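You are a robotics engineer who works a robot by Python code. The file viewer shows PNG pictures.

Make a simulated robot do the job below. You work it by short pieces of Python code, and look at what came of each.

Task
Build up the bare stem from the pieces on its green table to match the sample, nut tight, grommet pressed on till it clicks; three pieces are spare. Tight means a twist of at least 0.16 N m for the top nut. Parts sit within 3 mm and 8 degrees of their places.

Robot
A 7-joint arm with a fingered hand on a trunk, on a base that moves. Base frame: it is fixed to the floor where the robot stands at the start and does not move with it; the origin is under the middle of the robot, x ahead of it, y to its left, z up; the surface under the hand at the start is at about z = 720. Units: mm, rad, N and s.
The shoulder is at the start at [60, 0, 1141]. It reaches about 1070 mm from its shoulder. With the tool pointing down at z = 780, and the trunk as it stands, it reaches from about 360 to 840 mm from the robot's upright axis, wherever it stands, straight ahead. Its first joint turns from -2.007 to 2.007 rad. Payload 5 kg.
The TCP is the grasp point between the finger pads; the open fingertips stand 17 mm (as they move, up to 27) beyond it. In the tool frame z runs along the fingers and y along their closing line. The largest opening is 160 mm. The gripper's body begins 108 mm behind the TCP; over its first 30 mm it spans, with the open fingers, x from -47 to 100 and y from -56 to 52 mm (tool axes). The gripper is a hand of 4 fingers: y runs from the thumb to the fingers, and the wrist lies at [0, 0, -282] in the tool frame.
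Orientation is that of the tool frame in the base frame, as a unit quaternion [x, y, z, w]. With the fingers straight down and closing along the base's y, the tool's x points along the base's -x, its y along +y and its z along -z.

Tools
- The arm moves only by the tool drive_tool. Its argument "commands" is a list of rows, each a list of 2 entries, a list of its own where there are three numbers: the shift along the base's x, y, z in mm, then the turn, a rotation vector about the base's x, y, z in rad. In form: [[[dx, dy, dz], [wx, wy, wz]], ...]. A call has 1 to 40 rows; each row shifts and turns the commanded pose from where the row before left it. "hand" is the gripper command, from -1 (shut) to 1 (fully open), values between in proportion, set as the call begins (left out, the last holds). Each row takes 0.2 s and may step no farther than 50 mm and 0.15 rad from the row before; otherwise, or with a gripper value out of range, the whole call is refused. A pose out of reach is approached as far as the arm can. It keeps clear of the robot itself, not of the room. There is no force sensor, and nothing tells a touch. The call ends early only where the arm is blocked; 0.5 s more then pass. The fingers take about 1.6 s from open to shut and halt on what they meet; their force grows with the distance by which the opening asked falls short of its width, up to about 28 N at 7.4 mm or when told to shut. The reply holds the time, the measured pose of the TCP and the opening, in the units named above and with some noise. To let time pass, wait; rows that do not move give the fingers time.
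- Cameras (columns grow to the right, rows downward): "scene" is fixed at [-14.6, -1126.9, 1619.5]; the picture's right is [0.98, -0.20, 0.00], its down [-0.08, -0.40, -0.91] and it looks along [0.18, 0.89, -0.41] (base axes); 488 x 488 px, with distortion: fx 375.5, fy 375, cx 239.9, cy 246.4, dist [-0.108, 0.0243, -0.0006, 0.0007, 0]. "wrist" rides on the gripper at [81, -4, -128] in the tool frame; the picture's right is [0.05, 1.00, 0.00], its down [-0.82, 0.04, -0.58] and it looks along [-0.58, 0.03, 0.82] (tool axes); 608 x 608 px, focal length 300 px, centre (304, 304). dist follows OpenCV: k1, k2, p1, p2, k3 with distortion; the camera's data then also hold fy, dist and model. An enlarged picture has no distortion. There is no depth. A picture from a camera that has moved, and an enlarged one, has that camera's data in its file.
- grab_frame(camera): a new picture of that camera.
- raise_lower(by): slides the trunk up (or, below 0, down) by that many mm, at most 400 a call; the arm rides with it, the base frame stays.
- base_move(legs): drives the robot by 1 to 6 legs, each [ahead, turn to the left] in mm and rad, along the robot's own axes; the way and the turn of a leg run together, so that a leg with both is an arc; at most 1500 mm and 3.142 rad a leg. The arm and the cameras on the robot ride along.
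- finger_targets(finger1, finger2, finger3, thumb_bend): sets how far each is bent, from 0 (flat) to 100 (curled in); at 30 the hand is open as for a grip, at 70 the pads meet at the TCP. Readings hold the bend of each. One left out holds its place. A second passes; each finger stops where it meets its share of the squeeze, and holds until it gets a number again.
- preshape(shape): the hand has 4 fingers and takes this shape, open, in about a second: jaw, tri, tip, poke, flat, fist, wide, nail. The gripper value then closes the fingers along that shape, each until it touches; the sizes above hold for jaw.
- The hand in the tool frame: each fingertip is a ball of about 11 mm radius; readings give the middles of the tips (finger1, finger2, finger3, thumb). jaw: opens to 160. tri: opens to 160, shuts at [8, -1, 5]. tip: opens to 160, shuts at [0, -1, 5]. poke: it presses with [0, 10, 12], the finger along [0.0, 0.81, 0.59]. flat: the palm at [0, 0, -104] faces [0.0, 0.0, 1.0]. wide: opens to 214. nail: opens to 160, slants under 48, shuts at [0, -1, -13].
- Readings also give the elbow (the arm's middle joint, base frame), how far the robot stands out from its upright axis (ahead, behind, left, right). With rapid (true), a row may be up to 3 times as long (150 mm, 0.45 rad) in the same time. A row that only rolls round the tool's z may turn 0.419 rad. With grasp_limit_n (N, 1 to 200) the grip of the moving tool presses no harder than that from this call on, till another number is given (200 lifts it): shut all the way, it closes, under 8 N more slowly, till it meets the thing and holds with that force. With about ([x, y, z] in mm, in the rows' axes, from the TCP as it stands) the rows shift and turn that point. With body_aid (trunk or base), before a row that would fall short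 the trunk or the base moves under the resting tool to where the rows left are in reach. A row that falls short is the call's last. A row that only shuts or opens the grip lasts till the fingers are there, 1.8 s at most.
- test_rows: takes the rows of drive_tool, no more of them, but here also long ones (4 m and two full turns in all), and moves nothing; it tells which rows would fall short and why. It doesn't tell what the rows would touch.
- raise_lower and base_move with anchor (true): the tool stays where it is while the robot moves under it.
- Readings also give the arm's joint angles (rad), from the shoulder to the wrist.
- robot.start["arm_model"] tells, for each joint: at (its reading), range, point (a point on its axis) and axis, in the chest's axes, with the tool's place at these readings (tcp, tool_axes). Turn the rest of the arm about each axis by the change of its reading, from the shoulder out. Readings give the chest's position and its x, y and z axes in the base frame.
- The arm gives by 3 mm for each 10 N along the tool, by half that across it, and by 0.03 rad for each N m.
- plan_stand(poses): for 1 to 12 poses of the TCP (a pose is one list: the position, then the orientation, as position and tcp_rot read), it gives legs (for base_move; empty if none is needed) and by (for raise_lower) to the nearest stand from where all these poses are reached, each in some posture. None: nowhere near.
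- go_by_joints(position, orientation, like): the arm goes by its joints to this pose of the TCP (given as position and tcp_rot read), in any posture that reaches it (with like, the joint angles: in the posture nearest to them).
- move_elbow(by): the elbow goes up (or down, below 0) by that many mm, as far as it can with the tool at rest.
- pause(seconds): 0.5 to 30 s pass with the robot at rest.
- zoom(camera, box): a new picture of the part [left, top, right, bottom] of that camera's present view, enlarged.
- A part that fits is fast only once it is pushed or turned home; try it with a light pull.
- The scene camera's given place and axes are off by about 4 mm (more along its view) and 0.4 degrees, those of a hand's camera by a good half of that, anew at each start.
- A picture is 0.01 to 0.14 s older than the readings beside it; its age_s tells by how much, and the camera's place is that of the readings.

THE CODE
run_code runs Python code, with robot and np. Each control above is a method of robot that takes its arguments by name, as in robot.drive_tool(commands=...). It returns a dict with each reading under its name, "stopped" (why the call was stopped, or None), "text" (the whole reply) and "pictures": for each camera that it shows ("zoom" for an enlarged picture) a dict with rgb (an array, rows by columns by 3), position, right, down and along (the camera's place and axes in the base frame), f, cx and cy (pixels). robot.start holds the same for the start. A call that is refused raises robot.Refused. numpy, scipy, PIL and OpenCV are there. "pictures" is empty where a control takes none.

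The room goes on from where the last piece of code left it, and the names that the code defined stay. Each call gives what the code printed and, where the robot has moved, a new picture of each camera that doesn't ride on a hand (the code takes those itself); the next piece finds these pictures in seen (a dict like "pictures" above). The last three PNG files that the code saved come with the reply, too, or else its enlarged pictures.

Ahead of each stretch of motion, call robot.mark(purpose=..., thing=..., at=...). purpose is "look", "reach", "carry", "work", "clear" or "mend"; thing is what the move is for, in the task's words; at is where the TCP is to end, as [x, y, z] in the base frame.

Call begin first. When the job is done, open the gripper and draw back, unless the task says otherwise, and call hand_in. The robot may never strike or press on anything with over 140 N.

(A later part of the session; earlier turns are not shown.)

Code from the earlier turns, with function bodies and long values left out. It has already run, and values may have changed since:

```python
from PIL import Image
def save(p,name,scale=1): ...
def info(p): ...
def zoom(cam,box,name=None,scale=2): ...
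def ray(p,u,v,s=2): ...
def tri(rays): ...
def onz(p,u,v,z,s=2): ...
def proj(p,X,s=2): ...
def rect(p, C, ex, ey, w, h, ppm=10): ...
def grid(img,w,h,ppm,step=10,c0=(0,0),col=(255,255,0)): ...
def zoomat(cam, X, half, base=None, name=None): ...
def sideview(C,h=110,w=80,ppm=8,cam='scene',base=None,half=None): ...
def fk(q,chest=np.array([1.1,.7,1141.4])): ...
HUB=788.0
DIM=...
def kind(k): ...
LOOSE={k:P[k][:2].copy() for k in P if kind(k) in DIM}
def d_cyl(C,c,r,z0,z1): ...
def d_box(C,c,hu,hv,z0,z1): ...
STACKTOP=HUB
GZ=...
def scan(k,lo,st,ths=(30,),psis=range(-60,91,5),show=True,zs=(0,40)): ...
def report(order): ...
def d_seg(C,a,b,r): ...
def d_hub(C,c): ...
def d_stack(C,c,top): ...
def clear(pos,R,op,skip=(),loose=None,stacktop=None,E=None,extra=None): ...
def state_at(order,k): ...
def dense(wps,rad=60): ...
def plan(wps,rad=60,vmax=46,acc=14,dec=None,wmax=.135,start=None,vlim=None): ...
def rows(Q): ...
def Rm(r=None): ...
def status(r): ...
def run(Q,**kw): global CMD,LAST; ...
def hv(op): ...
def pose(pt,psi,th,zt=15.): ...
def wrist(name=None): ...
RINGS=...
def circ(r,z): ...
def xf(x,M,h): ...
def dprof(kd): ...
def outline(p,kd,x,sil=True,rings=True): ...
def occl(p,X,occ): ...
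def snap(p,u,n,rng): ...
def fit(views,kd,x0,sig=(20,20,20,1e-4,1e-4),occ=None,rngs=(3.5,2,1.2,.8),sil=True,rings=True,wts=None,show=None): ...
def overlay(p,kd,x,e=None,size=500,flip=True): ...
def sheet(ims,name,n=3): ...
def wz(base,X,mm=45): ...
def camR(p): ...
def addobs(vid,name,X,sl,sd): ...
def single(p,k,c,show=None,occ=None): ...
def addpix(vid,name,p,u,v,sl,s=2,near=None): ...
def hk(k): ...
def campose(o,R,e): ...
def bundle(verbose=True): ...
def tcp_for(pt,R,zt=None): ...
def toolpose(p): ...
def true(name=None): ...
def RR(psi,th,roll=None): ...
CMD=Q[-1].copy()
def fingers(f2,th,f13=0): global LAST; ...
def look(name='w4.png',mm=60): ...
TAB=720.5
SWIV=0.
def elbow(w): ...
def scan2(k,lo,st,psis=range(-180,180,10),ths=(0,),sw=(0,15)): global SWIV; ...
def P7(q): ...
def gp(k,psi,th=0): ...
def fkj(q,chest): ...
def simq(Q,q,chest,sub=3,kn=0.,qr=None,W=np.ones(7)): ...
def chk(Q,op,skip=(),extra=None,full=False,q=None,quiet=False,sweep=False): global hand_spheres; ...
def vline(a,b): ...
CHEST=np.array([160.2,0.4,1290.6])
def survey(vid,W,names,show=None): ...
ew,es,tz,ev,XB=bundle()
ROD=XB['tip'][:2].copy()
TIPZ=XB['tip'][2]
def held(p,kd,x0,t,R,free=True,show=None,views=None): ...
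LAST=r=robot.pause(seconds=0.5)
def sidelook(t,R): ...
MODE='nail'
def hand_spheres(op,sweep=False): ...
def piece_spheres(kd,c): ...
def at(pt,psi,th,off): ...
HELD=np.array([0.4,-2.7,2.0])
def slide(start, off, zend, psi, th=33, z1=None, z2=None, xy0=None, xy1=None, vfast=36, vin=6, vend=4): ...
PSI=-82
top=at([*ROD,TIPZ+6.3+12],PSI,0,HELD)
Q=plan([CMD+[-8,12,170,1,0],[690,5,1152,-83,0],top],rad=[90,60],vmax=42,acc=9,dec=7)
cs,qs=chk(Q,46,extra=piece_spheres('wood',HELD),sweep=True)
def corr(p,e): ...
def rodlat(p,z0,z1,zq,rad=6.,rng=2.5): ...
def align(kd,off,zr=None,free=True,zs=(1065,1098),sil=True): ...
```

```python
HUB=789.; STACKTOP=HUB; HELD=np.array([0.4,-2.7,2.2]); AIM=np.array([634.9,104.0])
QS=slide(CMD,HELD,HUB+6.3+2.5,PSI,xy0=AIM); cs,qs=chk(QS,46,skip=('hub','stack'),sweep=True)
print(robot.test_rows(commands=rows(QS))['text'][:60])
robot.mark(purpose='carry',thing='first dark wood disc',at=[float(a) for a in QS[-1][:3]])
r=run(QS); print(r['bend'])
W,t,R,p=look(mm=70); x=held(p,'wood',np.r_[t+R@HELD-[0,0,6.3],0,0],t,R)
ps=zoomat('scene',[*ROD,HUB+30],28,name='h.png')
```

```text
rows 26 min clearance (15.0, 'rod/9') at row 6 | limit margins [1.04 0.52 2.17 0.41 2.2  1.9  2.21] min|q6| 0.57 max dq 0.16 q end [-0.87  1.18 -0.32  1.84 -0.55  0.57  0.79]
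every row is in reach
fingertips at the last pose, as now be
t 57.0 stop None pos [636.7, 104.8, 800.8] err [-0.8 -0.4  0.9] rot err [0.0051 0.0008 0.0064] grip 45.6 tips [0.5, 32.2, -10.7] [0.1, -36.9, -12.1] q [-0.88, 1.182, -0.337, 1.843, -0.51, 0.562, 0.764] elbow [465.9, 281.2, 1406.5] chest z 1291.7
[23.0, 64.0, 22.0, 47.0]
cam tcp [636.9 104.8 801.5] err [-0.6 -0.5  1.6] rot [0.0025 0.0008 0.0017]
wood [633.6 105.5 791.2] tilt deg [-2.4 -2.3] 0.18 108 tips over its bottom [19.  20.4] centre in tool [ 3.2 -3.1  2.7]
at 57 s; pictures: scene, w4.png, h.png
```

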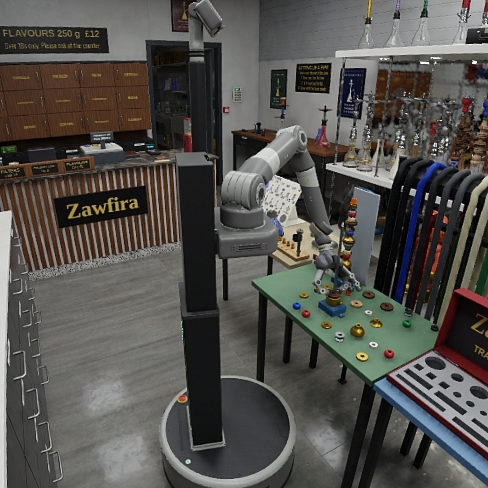

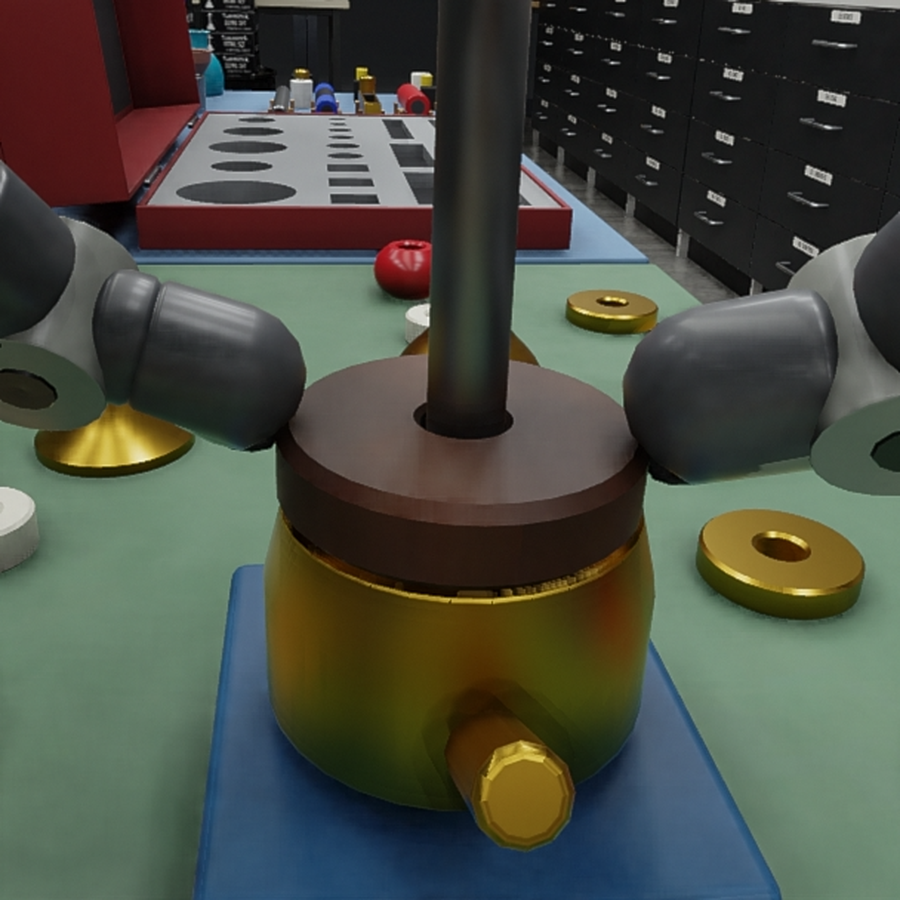

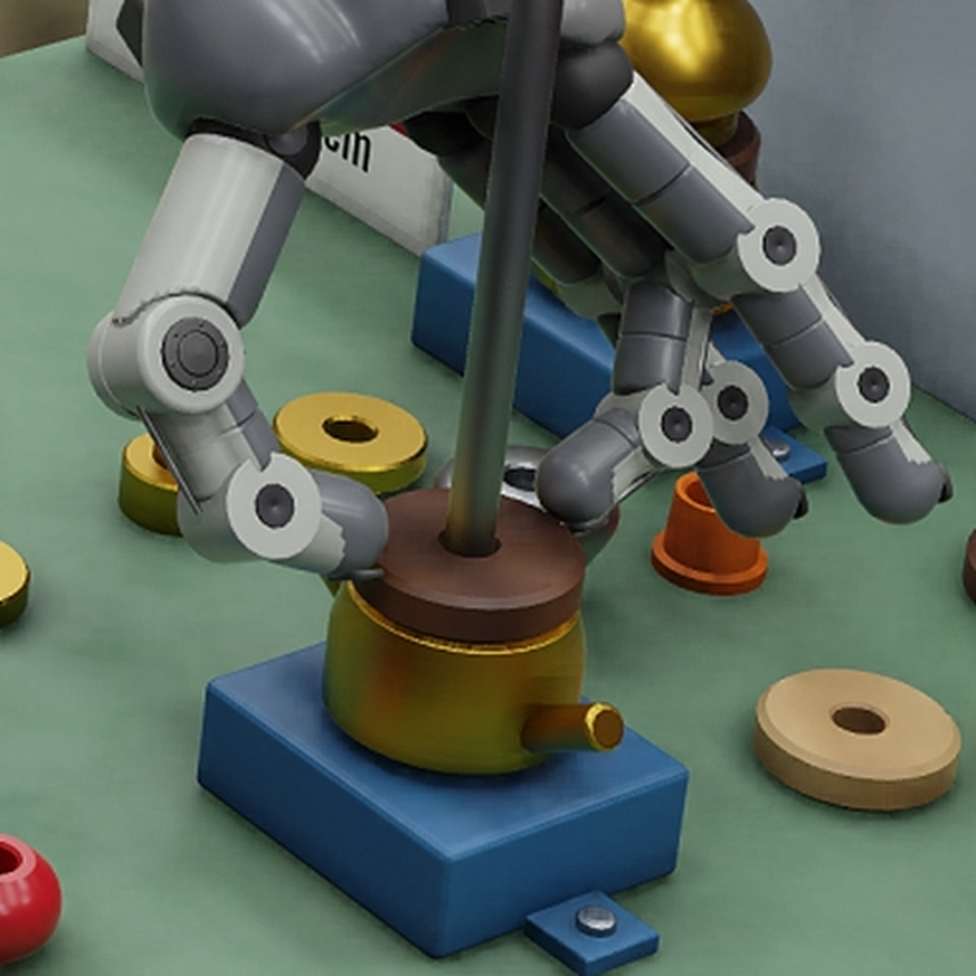

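```python
STACKTOP=HUB+12.4
GT={'brass':2.6,'white':4.6,'wood':7.0}   # TCP height over the table for the nail pinch
def gpose(k,psi,th=0):
    kd=kind(k)
    if kd in GT: return at([*LOOSE[k],TAB+GT[kd]],psi,th,np.array([0,-1.5,0]))
    return at([*LOOSE[k],TAB+GZ[kd]],psi,th,np.array([0,-1,5.2]))
def scan3(k,lo=None,st=None,psis=range(-150,121,10),th=0):
    global SWIV,LOOSE,MODE
    lo=LOOSE if lo is None else lo; out=[]; m=MODE; kd=kind(k); MODE='nail' if kd in GT else 'tip'
    for psi in psis:
        g=gpose(k,psi,th); cs=[]
        ex=np.array([[x,y,z,11] for x in (30,-30) for y,z in ([(115,-8),(100,-8)] if kd in GT else [(110,-3),(98,3),(90,6)])])
        for SWIV in (0,12): cs.append(clear(g[:3],RR(*g[3:]),DIM[kd][0]+(6 if kd in GT else 14),skip=(k,),loose=lo,stacktop=st,extra=ex))
        c=min(cs)
        if c[0]>2: out.append('%d:%d%s'%(psi,c[0],c[1][:5]))
    SWIV=0; MODE=m; print(k,' '.join(out))
order=['brassA','onion','red2','brassD','white2','cone','wood2','bell','blue','brassC','spool1','wood1','brassB','white1','red1','spool2','nut','grommet']
def st_at(order,k):
    lo=dict(LOOSE);st=STACKTOP
    for j in order[:order.index(k)]: lo.pop(j,None); st+=DIM[kind(j)][1]
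    return lo,st
for k in order: scan3(k,*st_at(order,k))
print('brassB early:'); scan3('brassB',*st_at(order,'brassD'))
```

```text
brassA -100:3cone/ -40:2nut/3 -30:9blue/ -20:14blue/ -10:24blue/ 0:24block 10:17block 20:15block 30:8hub/1 40:3hub/1 50:9hub/1 60:20hub/1 70:23nut/1 80:11nut/1
onion -120:14white -110:12spool -30:6bell/ -20:5lug/4 50:4brass
red2 -80:13case/ -70:32case/ -60:39brass -50:31case/ -40:20case/ -30:12case/ -20:5case/ 120:2brass
brassD -110:3case/ -100:18case/ -90:9white -20:12white 50:9spool 60:27spool 70:40white 80:30white 90:20white 100:10white 110:3white
white2 -130:5case/ -120:14case/ -110:27case/ -100:39spool -90:49spool -80:45bell/ -70:25bell/ -60:4bell/ 0:17bell/ 10:33spool 20:15spool 90:11spool 100:29spool 110:47spool 120:58bell/
cone -150:4light 10:9brass
wood2 -100:4spool -90:20rack/ -80:21rack/ -70:21white -60:20rack/ -50:22rack/ -40:27rack/ -30:14wood1
bell -150:15white -140:5green -110:3green -80:2green -70:18green -60:26spool -50:24white -40:14white -30:6white -20:4white -10:4white 0:4white 10:5white 20:5white 30:4block 40:7hub/1 50:3block 60:6block 70:8hub/2 80:21hub/2 90:36lug/5 100:45spool 110:39white 120:32white
blue -60:5lug/5 -50:18lug/5 -40:24red1/ -30:16red1/ -20:9red1/ -10:2red1/ 50:8red1/ 60:15red1/ 70:23red1/ 80:28block 90:28block 100:32block 110:39block 120:39red1/
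brassC -100:13stack -90:2lug/4 70:4red1/ 80:22red1/ 90:28lug/1 100:20lug/1 110:10hub/1 120:3hub/1
spool1 -150:92red1/ -140:87stack -130:77stack -120:69stack -110:66stack -100:67stack -90:73stack -80:72lug/4 -70:55lug/4 -60:38lug/4 -50:23lug/4 -40:16lug/1 -30:5block -20:8block -10:14block 0:2block 10:14block 20:34red1/ 30:31red1/ 40:29red1/ 50:38red1/ 60:55red1/ 70:76red1/ 80:96red1/ 90:112red1/ 100:106lug/1 110:98lug/1 120:90hub/1
wood1 -140:2shub/ -130:6board -90:3board -80:16rack/ -70:12samp/ -60:12samp/
brassB 0:9sign/ 10:9samp/ 20:9samp/ 30:12gromm 40:7gromm 50:7gromm
white1 -130:7light -110:10green -100:17block -90:14spool -80:20spool -70:29rod/a -60:28rod/a -50:28rod/a -40:23stack -30:16light -20:4light 120:19lug/5
red1 -150:11stack -140:18block -20:16block -10:32block 0:42stack 10:41stack 20:43stack 30:46stack 40:46stack 50:46stack 60:39block 70:32hub/1 80:23hub/1 90:17hub/1 100:14hub/1 110:17hub/1 120:23hub/1
spool2 
nut -140:4block -30:9sbloc -20:27hub/1 -10:23hub/1 0:23hub/1 10:28hub/1 20:37hub/1 30:41block 40:48block 50:56block 60:45stack 70:34stack 80:26stack 90:23stack 100:26stack 110:34stack 120:33lug/4
grommet -140:6light 40:6sbloc 50:13samp/ 60:14samp/ 70:11samp/ 80:11samp/ 90:7block
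brassB early:
brassB 50:7gromm
at 57 s; pictures: none, as the robot has not moved
```

```python
def back(q,d,up=0,dth=0): 
    a=np.radians(q[3]); return q+[-d*np.cos(a),-d*np.sin(a),up,0,dth]
g=gpose('brassA',-8); print(g)
Q=plan([back(CMD,70,25,-2),[575,225,840,-30,8],g+[0,0,40,0,0]],rad=[40,50],acc=9,dec=9)
Q=np.vstack([Q[:1],Q[:1],Q])
cs,qs=chk(Q,72,skip=('brassA',),full=True); print(robot.test_rows(commands=rows(Q))['text'][:60])
```

```text
[554.77209533 232.98887963 723.1         -8.           0.        ]
[(4, 'hub/9'), (4, 'hub/9'), (4, 'hub/9'), (5, 'hub/9'), (8, 'stack/9'), (18, 'stack/9'), (35, 'stack/9'), (39, 'samp/18'), (39, 'samp/18'), (47, 'samp/27'), (44, 'samp/27'), (49, 'samp/27'), (52, 'nut/0'), (48, 'nut/0'), (42, 'nut/0'), (38, 'nut/0'), (37, 'nut/0'), (40, 'nut/0'), (41, 'blue/9'), (41, 'blue/9')]
rows 19 min clearance (4.8, 'hub/9') at row 0 | limit margins [1.   1.25 2.23 0.42 1.82 2.23 2.24] min|q6| 0.01 max dq 0.11 q end [-0.57  1.08  0.04  2.04 -1.04  0.04  0.17]
every row is in reach
fingertips at the last pose, as now be
at 57 s; pictures: scene
```

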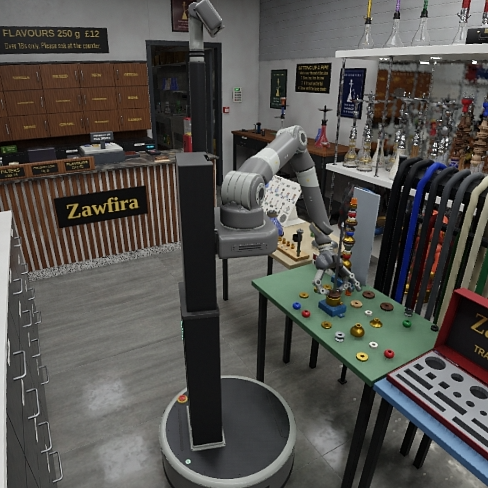

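```python
robot.mark(purpose='clear',thing='first dark wood disc',at=[float(a) for a in back(CMD,70,25)[:3]])
robot.mark(purpose='reach',thing='first brass washer',at=[float(a) for a in g[:3]])
r=run(Q,hand=hv(70),grasp_limit_n=10); print(r['bend'])
W,t,R=true('w4.png')
show=[]; survey('W11',W,['brassA','nut','blue','brassB'],show); sheet(show,'fit.png',4)
ps=zoomat('scene',[*ROD,HUB+10],16,name='h.png')
```

```text
t 62.5 stop None pos [556.1, 232.0, 763.3] err [ 1.3 -1.   0.2] rot err [-0.004   0.0003  0.0036] grip 70.3 tips [-0.1, 46.2, 5.5] [-0.6, -46.6, 3.4] q [-0.578, 1.086, 0.033, 2.035, -1.007, 0.049, 0.14] elbow [521.8, 197.0, 1439.5] chest z 1291.7
[2.0, 53.0, 2.0, 51.0]
cam tcp [555.5 232.2 764.1] err [ 0.7 -0.8  1. ] rot [-0.0046 -0.0038  0.0029]
brassA [555.4 230.9 724.7] 0.09 139
nut [632.7 260.7 740.5] 0.08 140
blue [490.2 145.1 733. ] 0.21 140
brassB [691.  278.1 724.8] 0.14 138
at 62 s; pictures: scene, w4.png, fit.png, h.png
```

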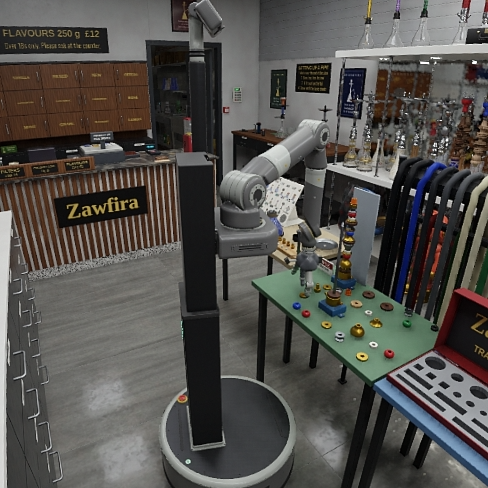

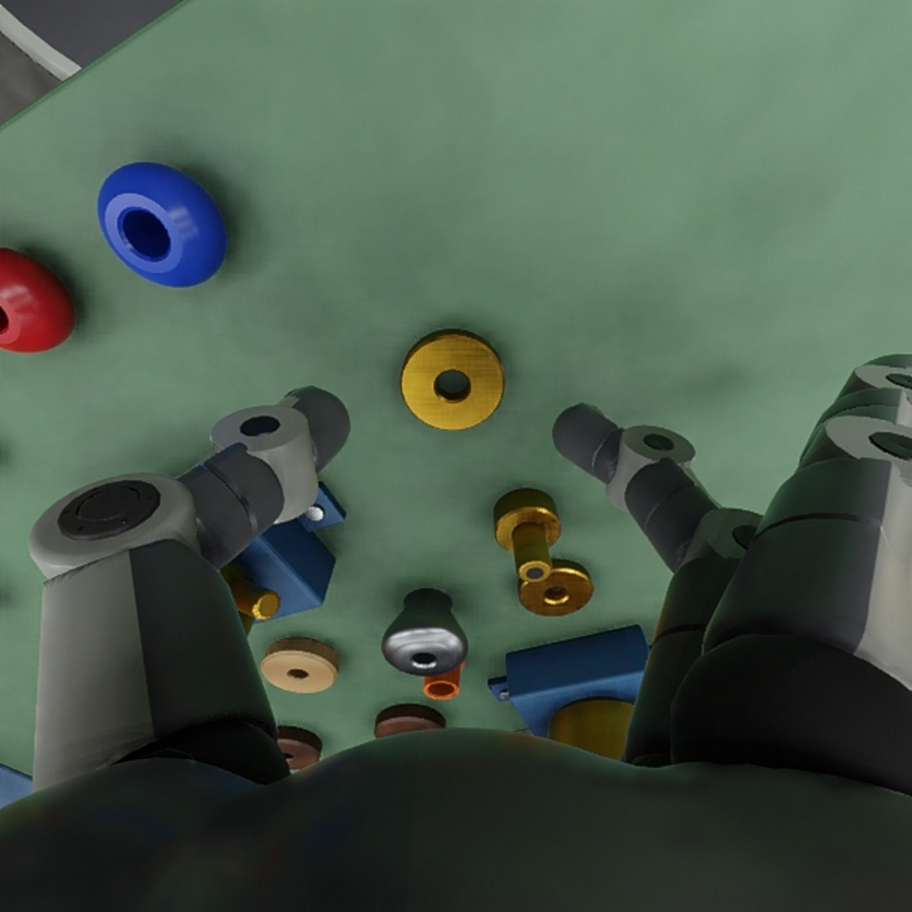

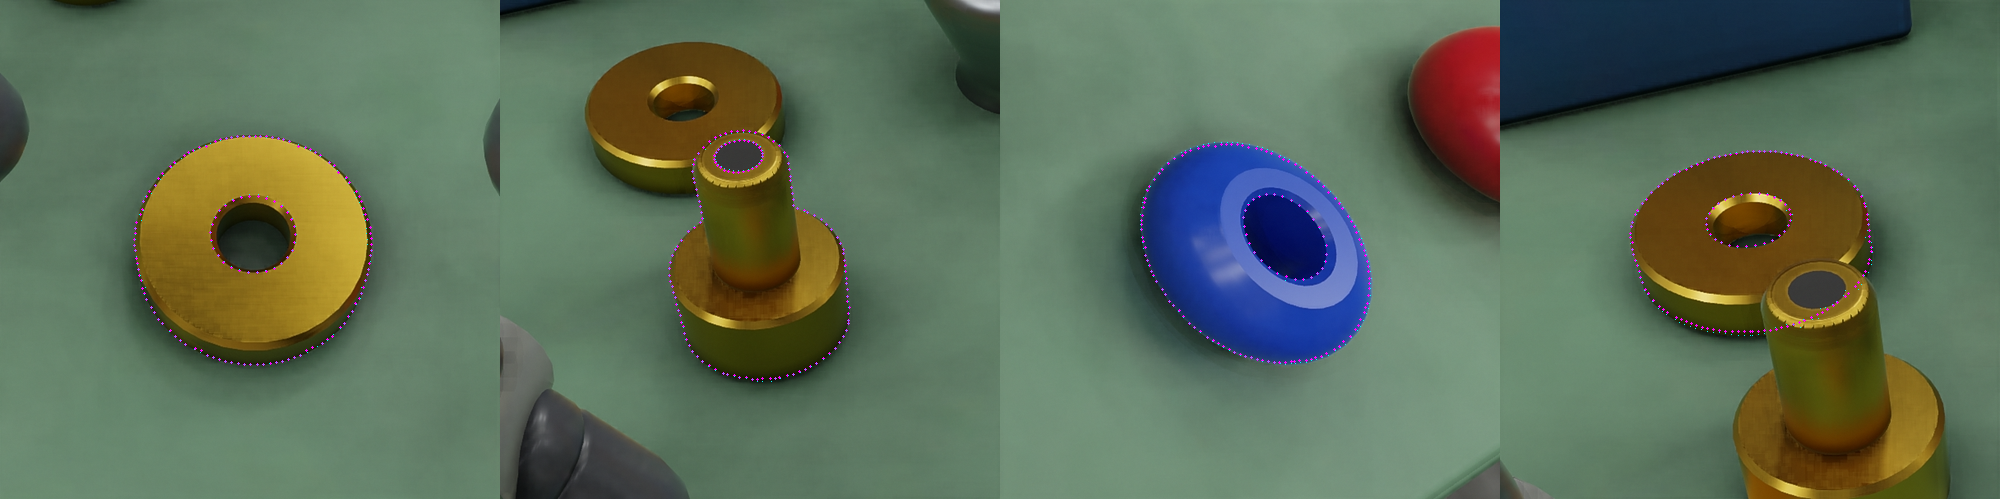

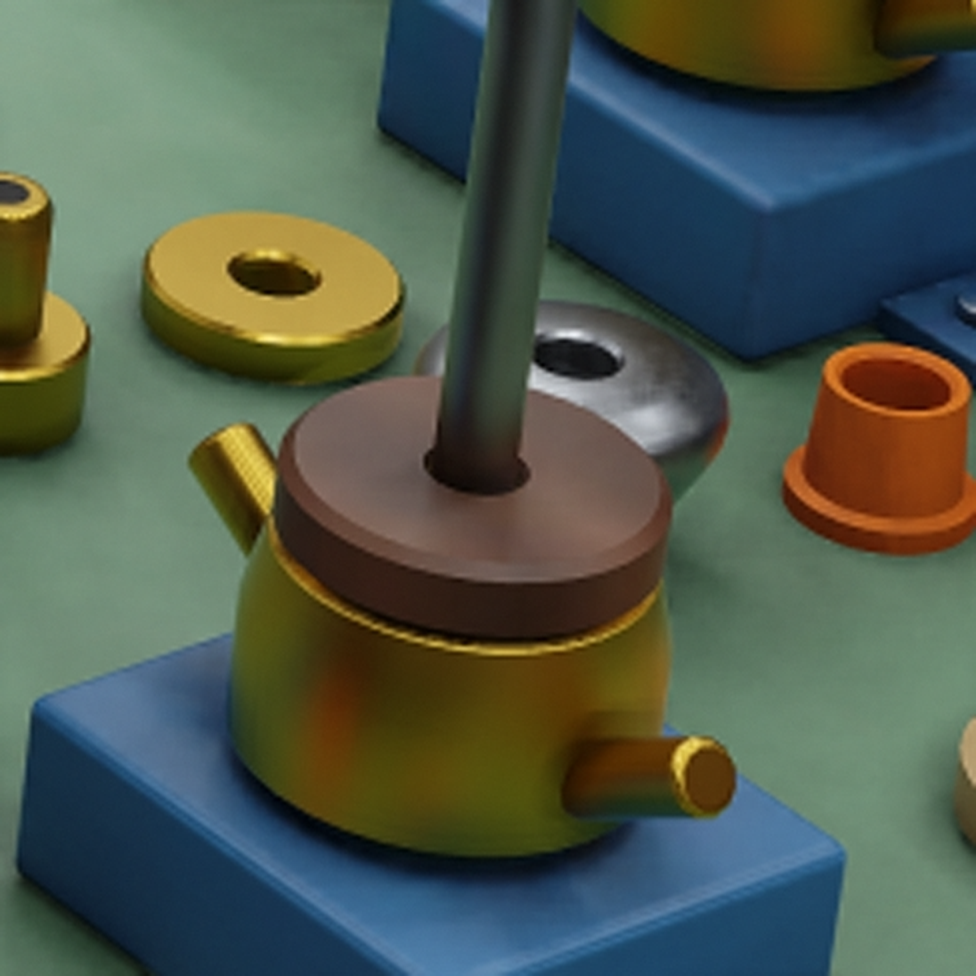

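```python
LOOSE['brassA']=np.array([555.0,231.2]); g=gpose('brassA',-8)
r=run(plan([g],vmax=16,acc=7,dec=4),hand=hv(48),grasp_limit_n=10); print(r['bend'])
W,t,R,p=look(mm=55); x=held(p,'brass',np.r_[LOOSE['brassA'],TAB],t,R,False); sidelook(t,R)
```

```text
t 64.1 stop None pos [553.8, 232.3, 723.3] err [-1.4 -0.4  0.2] rot err [-0.004   0.0003  0.0036] grip 47.6 tips [0.4, 33.8, -10.3] [0.1, -36.0, -14.0] q [-0.637, 1.19, -0.026, 1.967, -0.967, -0.026, 0.173] elbow [525.4, 219.5, 1398.9] chest z 1291.7
[1.0, 62.0, 2.0, 46.0]
cam tcp [555.3 231.9 722.2] err [ 0.1 -0.8 -0.9] rot [-0.0048 -0.0031  0.0013]
brass [562.5 230.4 710.7] tilt deg [0. 0.] 0.2 131 tips over its bottom [21.6 25.6] centre in tool [-7.3 -0.5  7.2]
at 64 s; pictures: scene, w4.png, h.png
```

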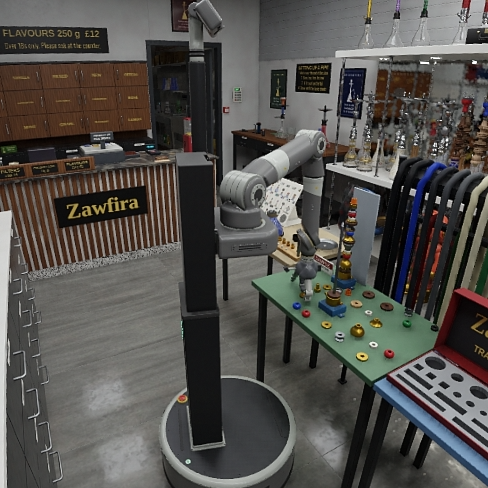

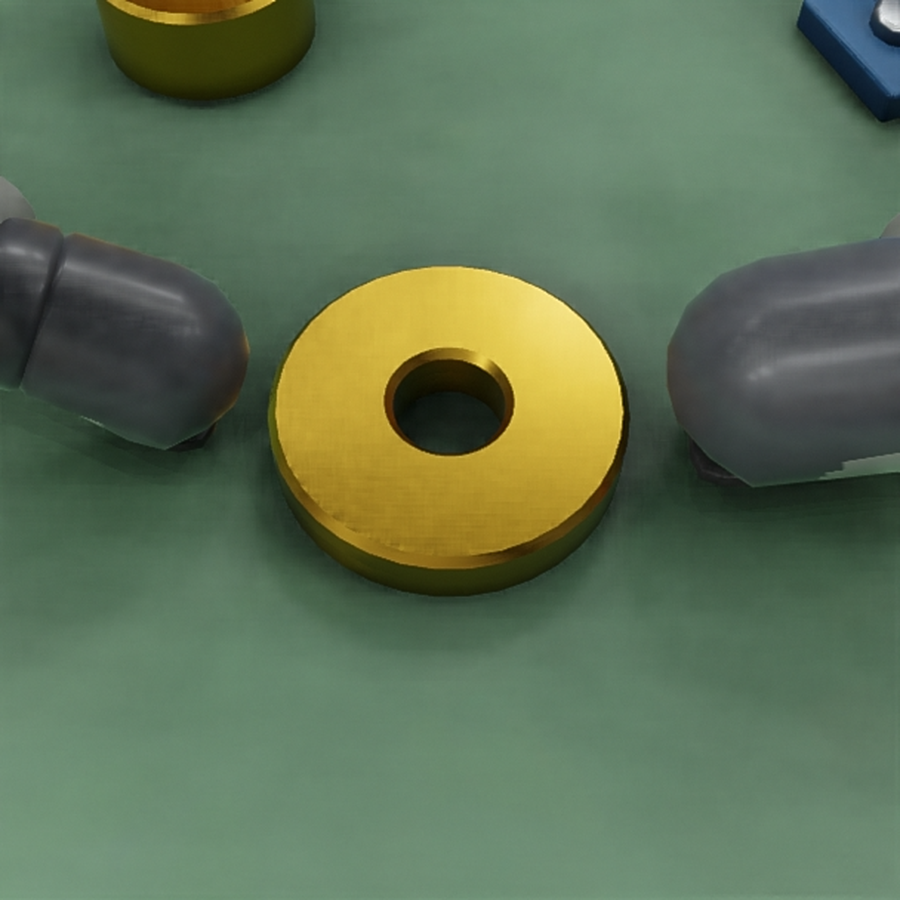

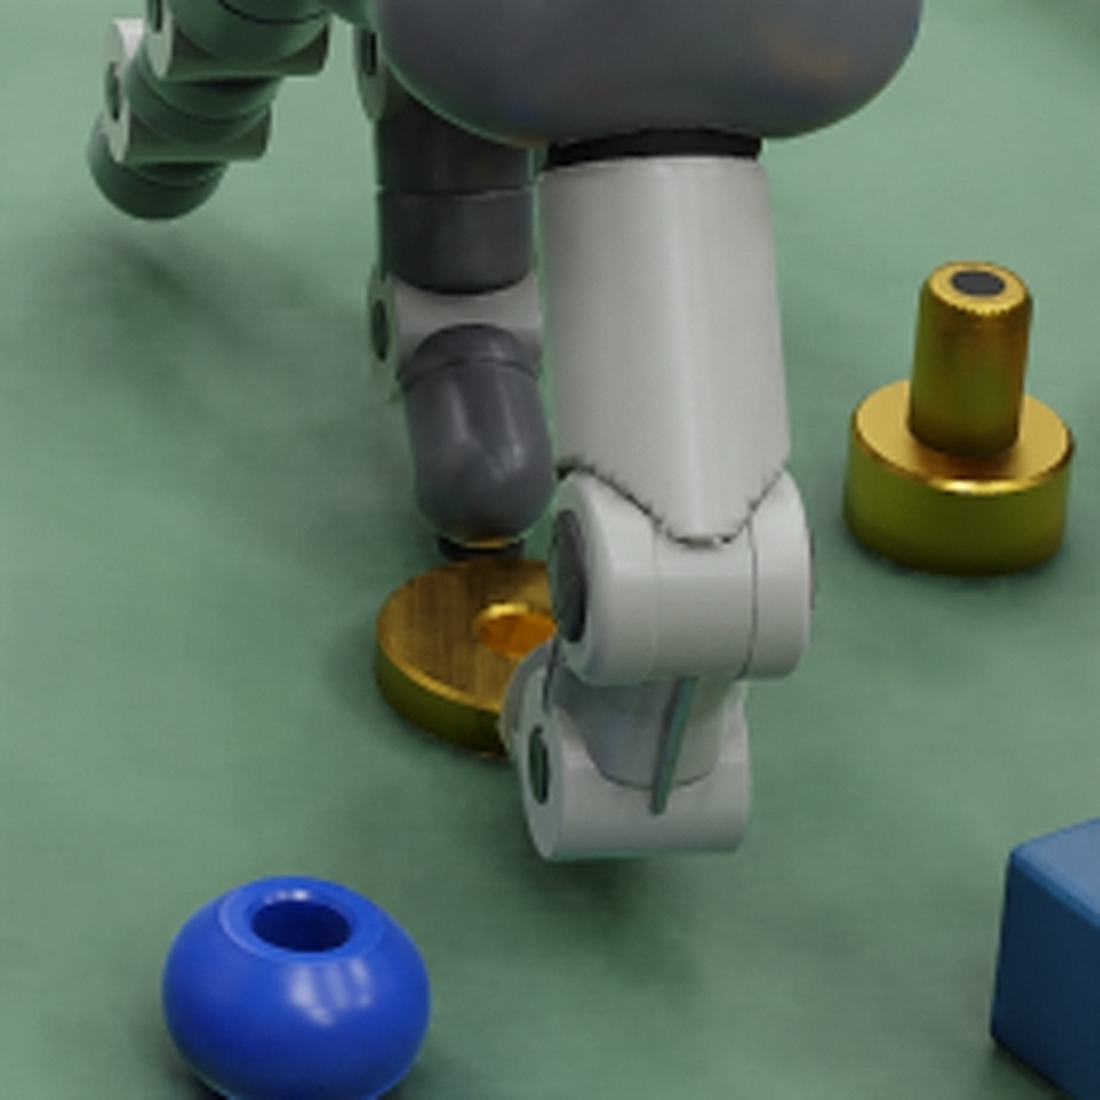

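```python
RINGS['brass']=[(7.5,8.5),(20,8.5)]
def held(p,kd,x0,t,R,free=True,show=None,views=None):
    tp=[t+R@np.array(a) for a in LAST['fingertips']];occ=np.array([[*tp[1],12],[*tp[3],14]])
    x,e,n=fit(views or [p],kd,x0,sig=(20,20,20)+((.2,.2) if free else (1e-4,1e-4)),occ=occ,rngs=(4,3,2,1.2,.8),show=show,sil=kd not in('brass','onion','cone','bell'))
    print(kd,np.round(x[:3],1),'tilt deg',np.round(np.degrees(x[3:]),1),e,n,'tips over its bottom',np.round([tp[1][2]-x[2],tp[3][2]-x[2]],1),'centre in tool',np.round(R.T@(x[:3]+[0,0,DIM[kd][1]/2]-t),1)); return x
x=held(p,'brass',np.r_[LOOSE['brassA'],TAB],t,R,False)
if abs(x[2]-TAB)<3.5:
    r=run(np.array([CMD,CMD]),hand=-1,grasp_limit_n=5); print(r['bend'])
    W,t,R,p=look(mm=55); x=held(p,'brass',x,t,R); sidelook(t,R)
```

```text
brass [555.4 231.  719.1] tilt deg [ 0. -0.] 0.01 60 tips over its bottom [13.2 17.2] centre in tool [-0.2 -0.8 -1.2]
t 65.4 stop None pos [553.8, 232.3, 723.5] err [-1.4 -0.4  0.4] rot err [-0.004   0.0003  0.0036] grip 33.6 tips [-0.3, 26.0, -13.0] [0.7, -30.8, -14.3] q [-0.637, 1.189, -0.026, 1.967, -0.967, -0.026, 0.173] elbow [525.4, 219.5, 1398.9] chest z 1291.7
[9.0, 67.0, 9.0, 51.0]
cam tcp [555.3 231.8 722.4] err [ 0.1 -0.9 -0.7] rot [-0.0046 -0.0033  0.0013]
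brass [554.9 229.3 719. ] tilt deg [ 0.  -0.1] 0.03 51 tips over its bottom [16.3 17.8] centre in tool [ 0.  -2.5 -0.8]
at 65 s; pictures: scene, w4.png, h.png
```

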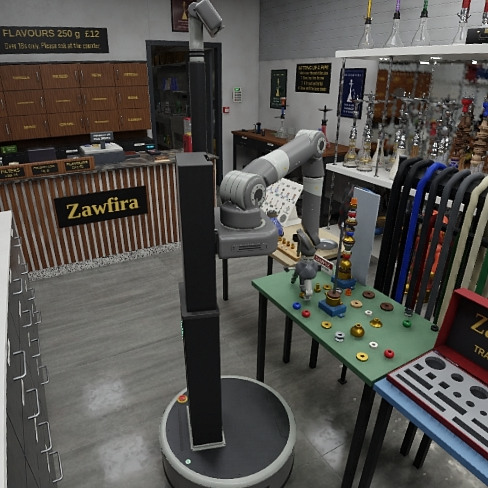

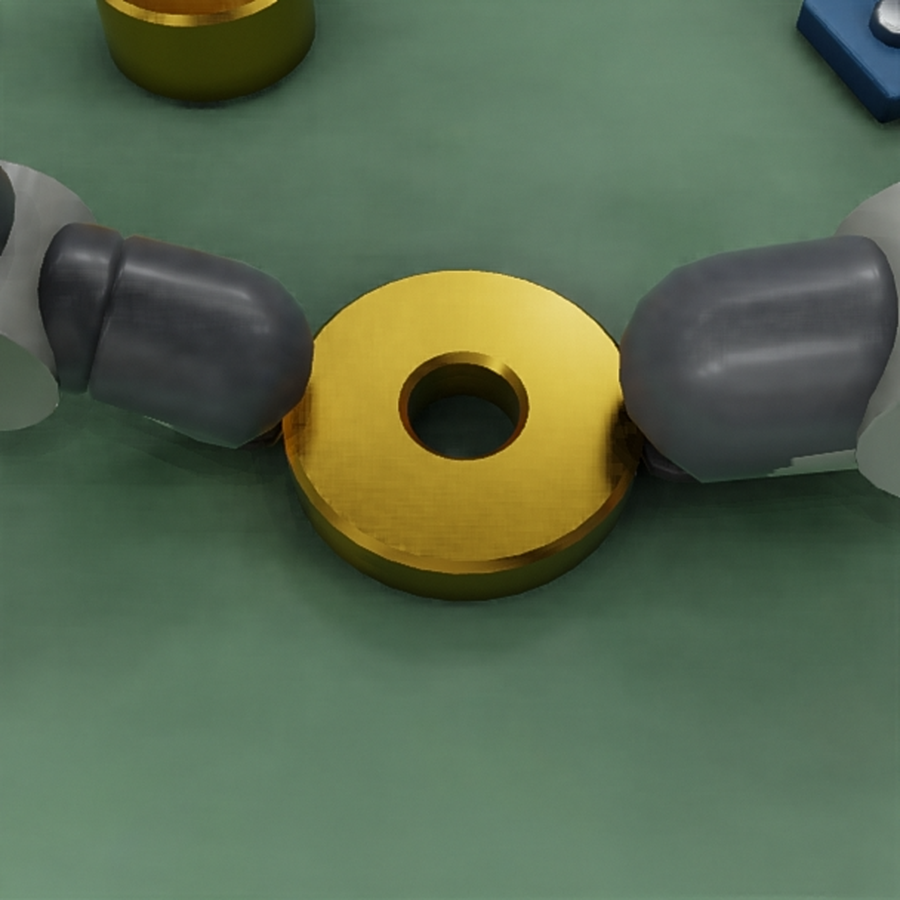

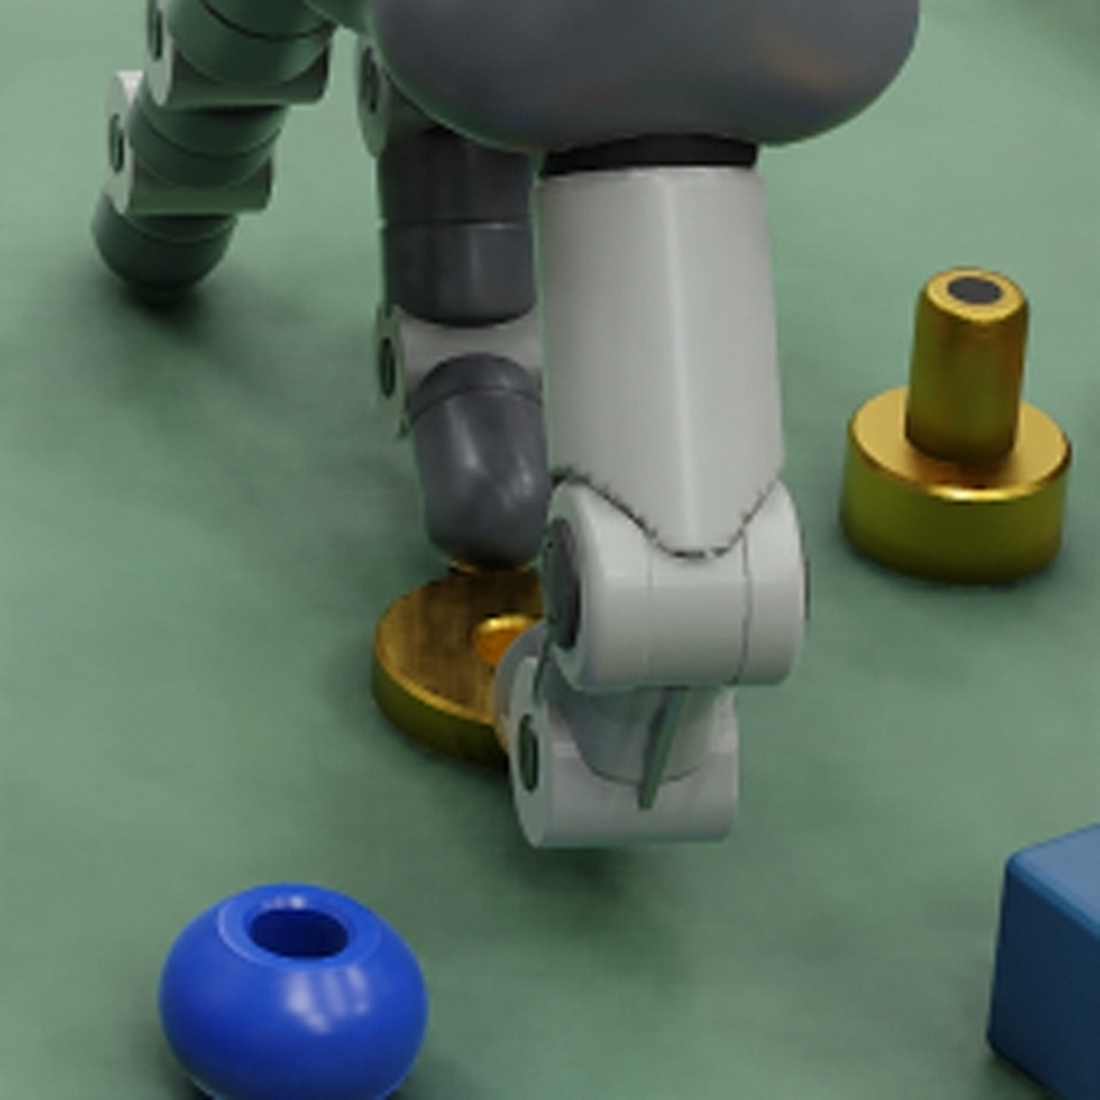

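```python
LOOSE.pop('brassA')
robot.mark(purpose='carry',thing='first brass washer',at=[637,105,808])
r=run(plan([CMD+[0,0,25,0,0]],vmax=8,acc=3)); print(r['bend'])
W,t,R,p=look(mm=55); x=held(p,'brass',x+[0,0,25,0,0],t,R)
```

```text
t 67.1 stop None pos [554.5, 231.9, 747.6] err [-0.7 -0.8 -0.5] rot err [-0.0041 -0.0017  0.0036] grip 32.2 tips [0.8, 26.3, -11.1] [0.7, -30.8, -14.3] q [-0.606, 1.124, 0.005, 2.011, -0.983, 0.016, 0.148] elbow [521.6, 208.4, 1421.1] chest z 1291.7
[17.0, 67.0, 23.0, 51.0]
cam tcp [554.8 232.1 748.9] err [-0.4 -0.6  0.8] rot [-0.0052 -0.0035  0.0022]
brass [554.6 229.7 744.8] tilt deg [-1.  -0.1] 0.03 51 tips over its bottom [15.1 18.6] centre in tool [-0.1 -2.4 -0.1]
at 67 s; pictures: scene, w4.png
```

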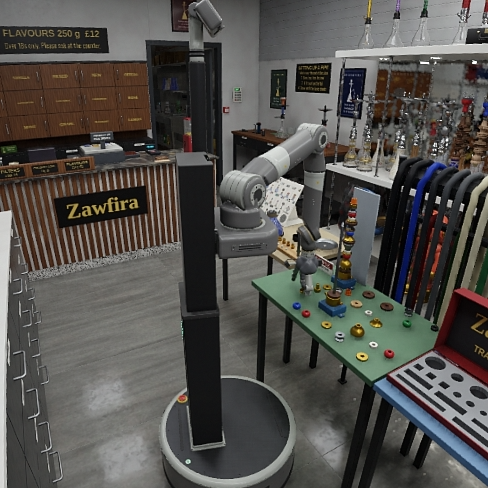

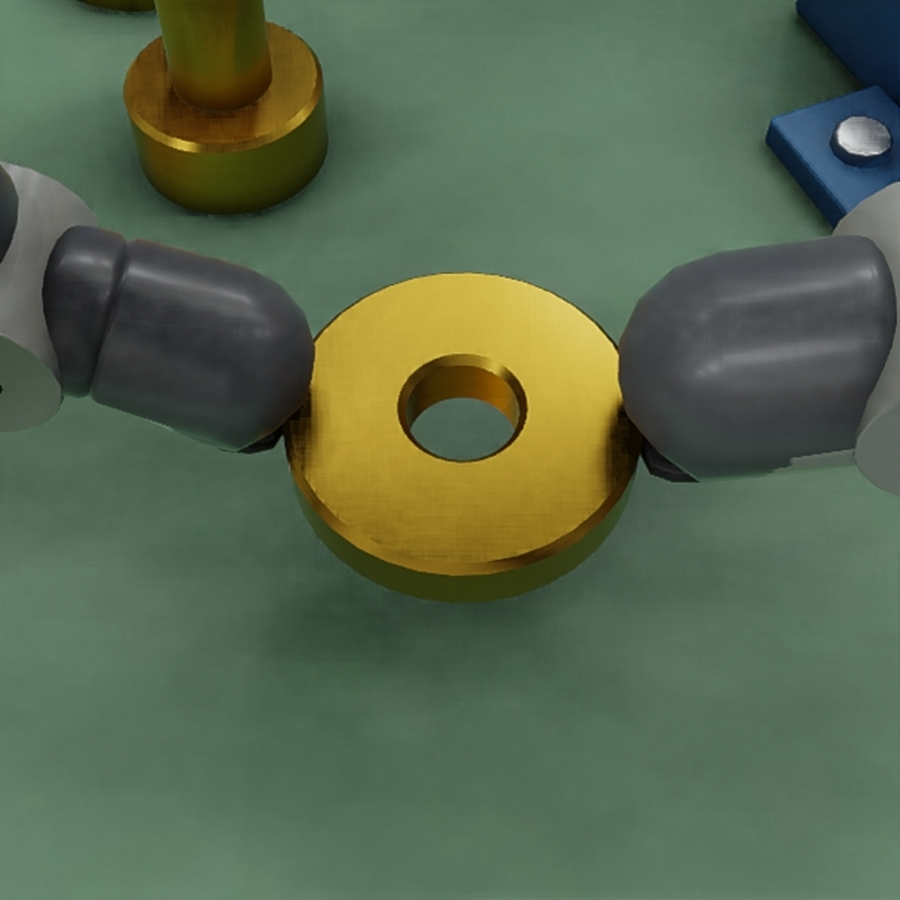

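```python
def carry(kd,wps,op,rad,gap=12,psi=None,go=True,minc=8,**kw):
    psi=PSI if psi is None else psi
    top=at([*AIM,TIPZ+DIM[kd][1]/2+gap],psi,0,HELD)
    Q=plan(list(wps)+[top],rad=rad,vmax=42,acc=9,dec=7,**kw)
    cs,qs=chk(Q,op,extra=piece_spheres(kd,HELD),sweep=True,full=not go)
    tr=robot.test_rows(commands=rows(Q))['text']; ok=tr.startswith('every row') and min(cs[2:])[0]>minc
    if not ok: print('NOT RUN',tr[:200],[(int(c[0]),c[1]) for c in cs])
    if ok and go:
        robot.mark(purpose='carry',thing=THING,at=[float(a) for a in top[:3]])
        run(Q); print(LAST['bend'])
    return ok and go
THING='first brass washer'; HELD=np.array([-0.1,-2.4,-0.1])
if carry('brass',[CMD+[0,0,190,-10,0],[585,190,1150,-68,0]],33,[90,50]):
    d,offn,t,x=align('brass',HELD,sil=False)
```

```text
rows 19 min clearance (12.7, 'rod/58') at row 17 | limit margins [1.35 0.5  1.96 0.32 1.87 1.9  2.85] min|q6| 0.02 max dq 0.09 q end [ 0.19  0.23  0.47  2.13 -0.4   0.95 -0.02]
t 71.3 stop None pos [636.3, 103.8, 1135.8] err [-1.  -0.6 -0.3] rot err [-0.0002  0.0028  0.0005] grip 32.0 tips [0.2, 25.7, -12.7] [-0.4, -30.8, -13.2] q [0.182, 0.232, 0.468, 2.124, -0.396, 0.956, -0.021] elbow [346.9, -7.3, 1658.2] chest z 1290.6
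[23.0, 68.0, 23.0, 51.0]
cam tcp [ 636.8  104.  1136.6] err [-0.5 -0.4  0.5] rot [-0.003   0.0031  0.0017]
wrist fit [ 634.2  103.6 1132.7] tilt [ 0.3 -0.1] 0.04 51 centre in tool [ 0.  -2.6 -0.4]
rod lat wrist 1.75 0.08 -0.05 39 scene 0.16 0.07 -0.2 40 | scene fit [ 636.4  102.6 1134. ] 0.04 46
piece-rod lateral: wrist -0.3 scene 0.92 => offset [ 0.46 -0.9 ] plain [-1.48  0.08] gap over tip 12.7
at 71 s; pictures: scene, fit.png
```

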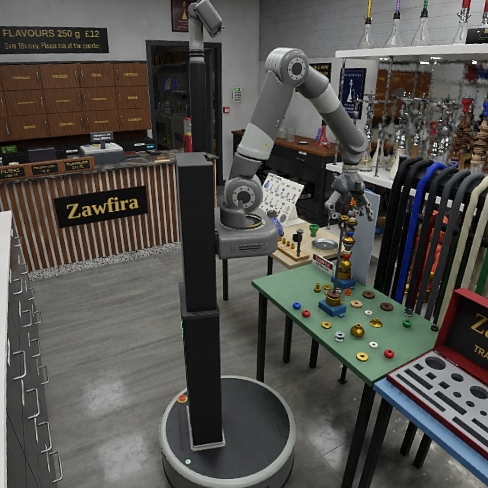

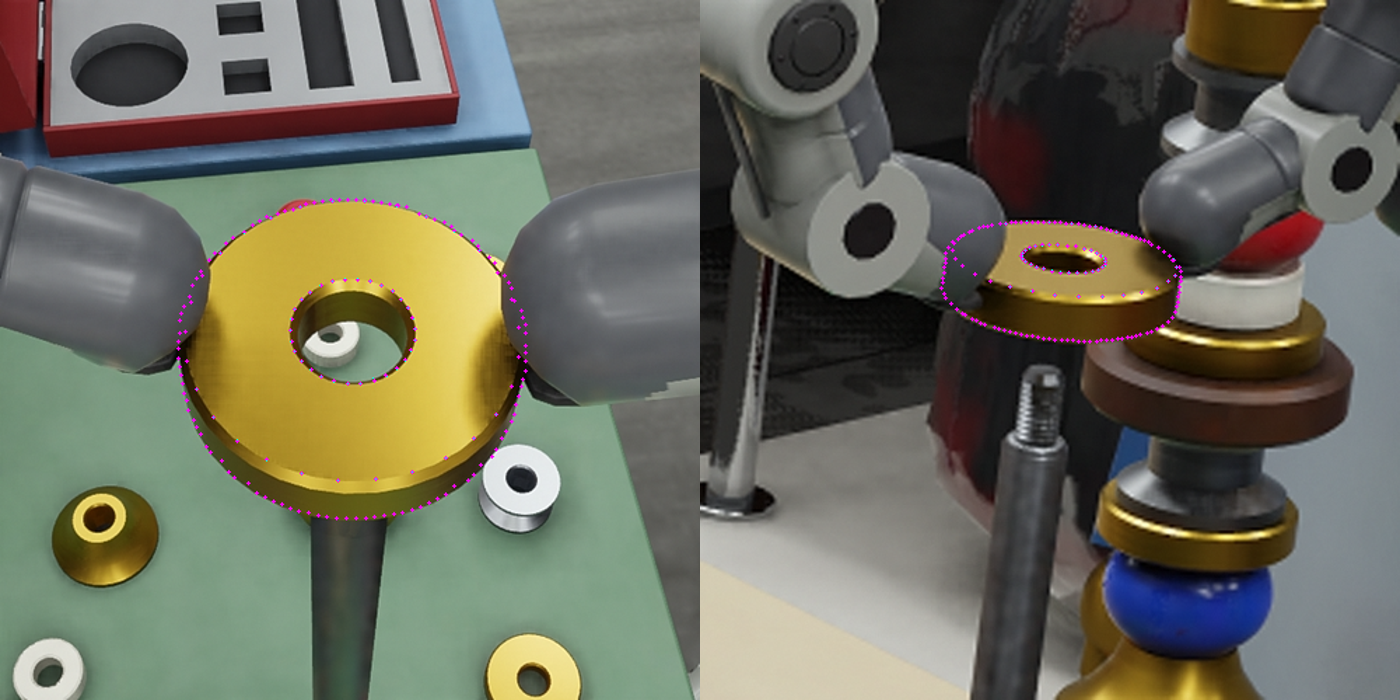

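```python
def down(kd,op,d,offn,th=33,over=2.5,minc=3,lookmm=70,**kw):
    global HELD,AIM
    HELD=np.array(offn,float); h=DIM[kd][1]
    c0=CMD[:3]+RR(*CMD[3:])@HELD; xy=c0[:2]-0.8*np.array(d); print('aim',np.round(xy,2))
    QS=slide(CMD,HELD,STACKTOP+h/2+over,CMD[3],th=th,xy0=xy,xy1=(xy+AIM)/2,**kw); cs,qs=chk(QS,op,skip=('hub','stack'),sweep=True)
    tr=robot.test_rows(commands=rows(QS))['text']
    if not(tr.startswith('every row') and min(cs)[0]>minc): print('NOT RUN',tr[:200],[(int(c[0]),c[1]) for c in cs]); return
    robot.mark(purpose='carry',thing=THING,at=[float(a) for a in QS[-1][:3]])
    run(QS); print(LAST['bend'])
    W,t,R,p=look(mm=lookmm); x=held(p,kd,np.r_[t+R@HELD-[0,0,h/2],0,0],t,R)
    zoomat('scene',[*ROD,STACKTOP+15],20,name='h.png'); return x
AIM=np.array([634.6,104.6])
x=down('brass',33,d,offn)
```

```text
aim [634.29 104.8 ]
rows 25 min clearance (9.1, 'rod/9') at row 6 | limit margins [1.46 0.55 2.1  0.41 1.61 1.73 1.84] min|q6| 0.82 max dq 0.17 q end [-0.49  1.12  0.09  1.85 -1.25  0.84  1.16]
t 76.4 stop None pos [637.1, 104.4, 808.7] err [ 0.  -0.5  0.8] rot err [-0.002  -0.0012 -0.0035] grip 31.2 tips [-0.3, 25.0, -12.5] [0.1, -30.2, -13.3] q [-0.485, 1.121, 0.101, 1.855, -1.269, 0.855, 1.168] elbow [539.2, 174.7, 1425.9] chest z 1291.1
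[23.0, 68.0, 23.0, 51.0]
cam tcp [635.1 104.2 810.2] err [-2.  -0.7  2.3] rot [-0.0046 -0.0034 -0.0027]
brass [632.8 102.6 804.3] tilt deg [-0.4 -0.2] 0.06 46 tips over its bottom [16.5 16.8] centre in tool [-0.2 -2.5  2. ]
at 76 s; pictures: scene, w4.png, h.png
```

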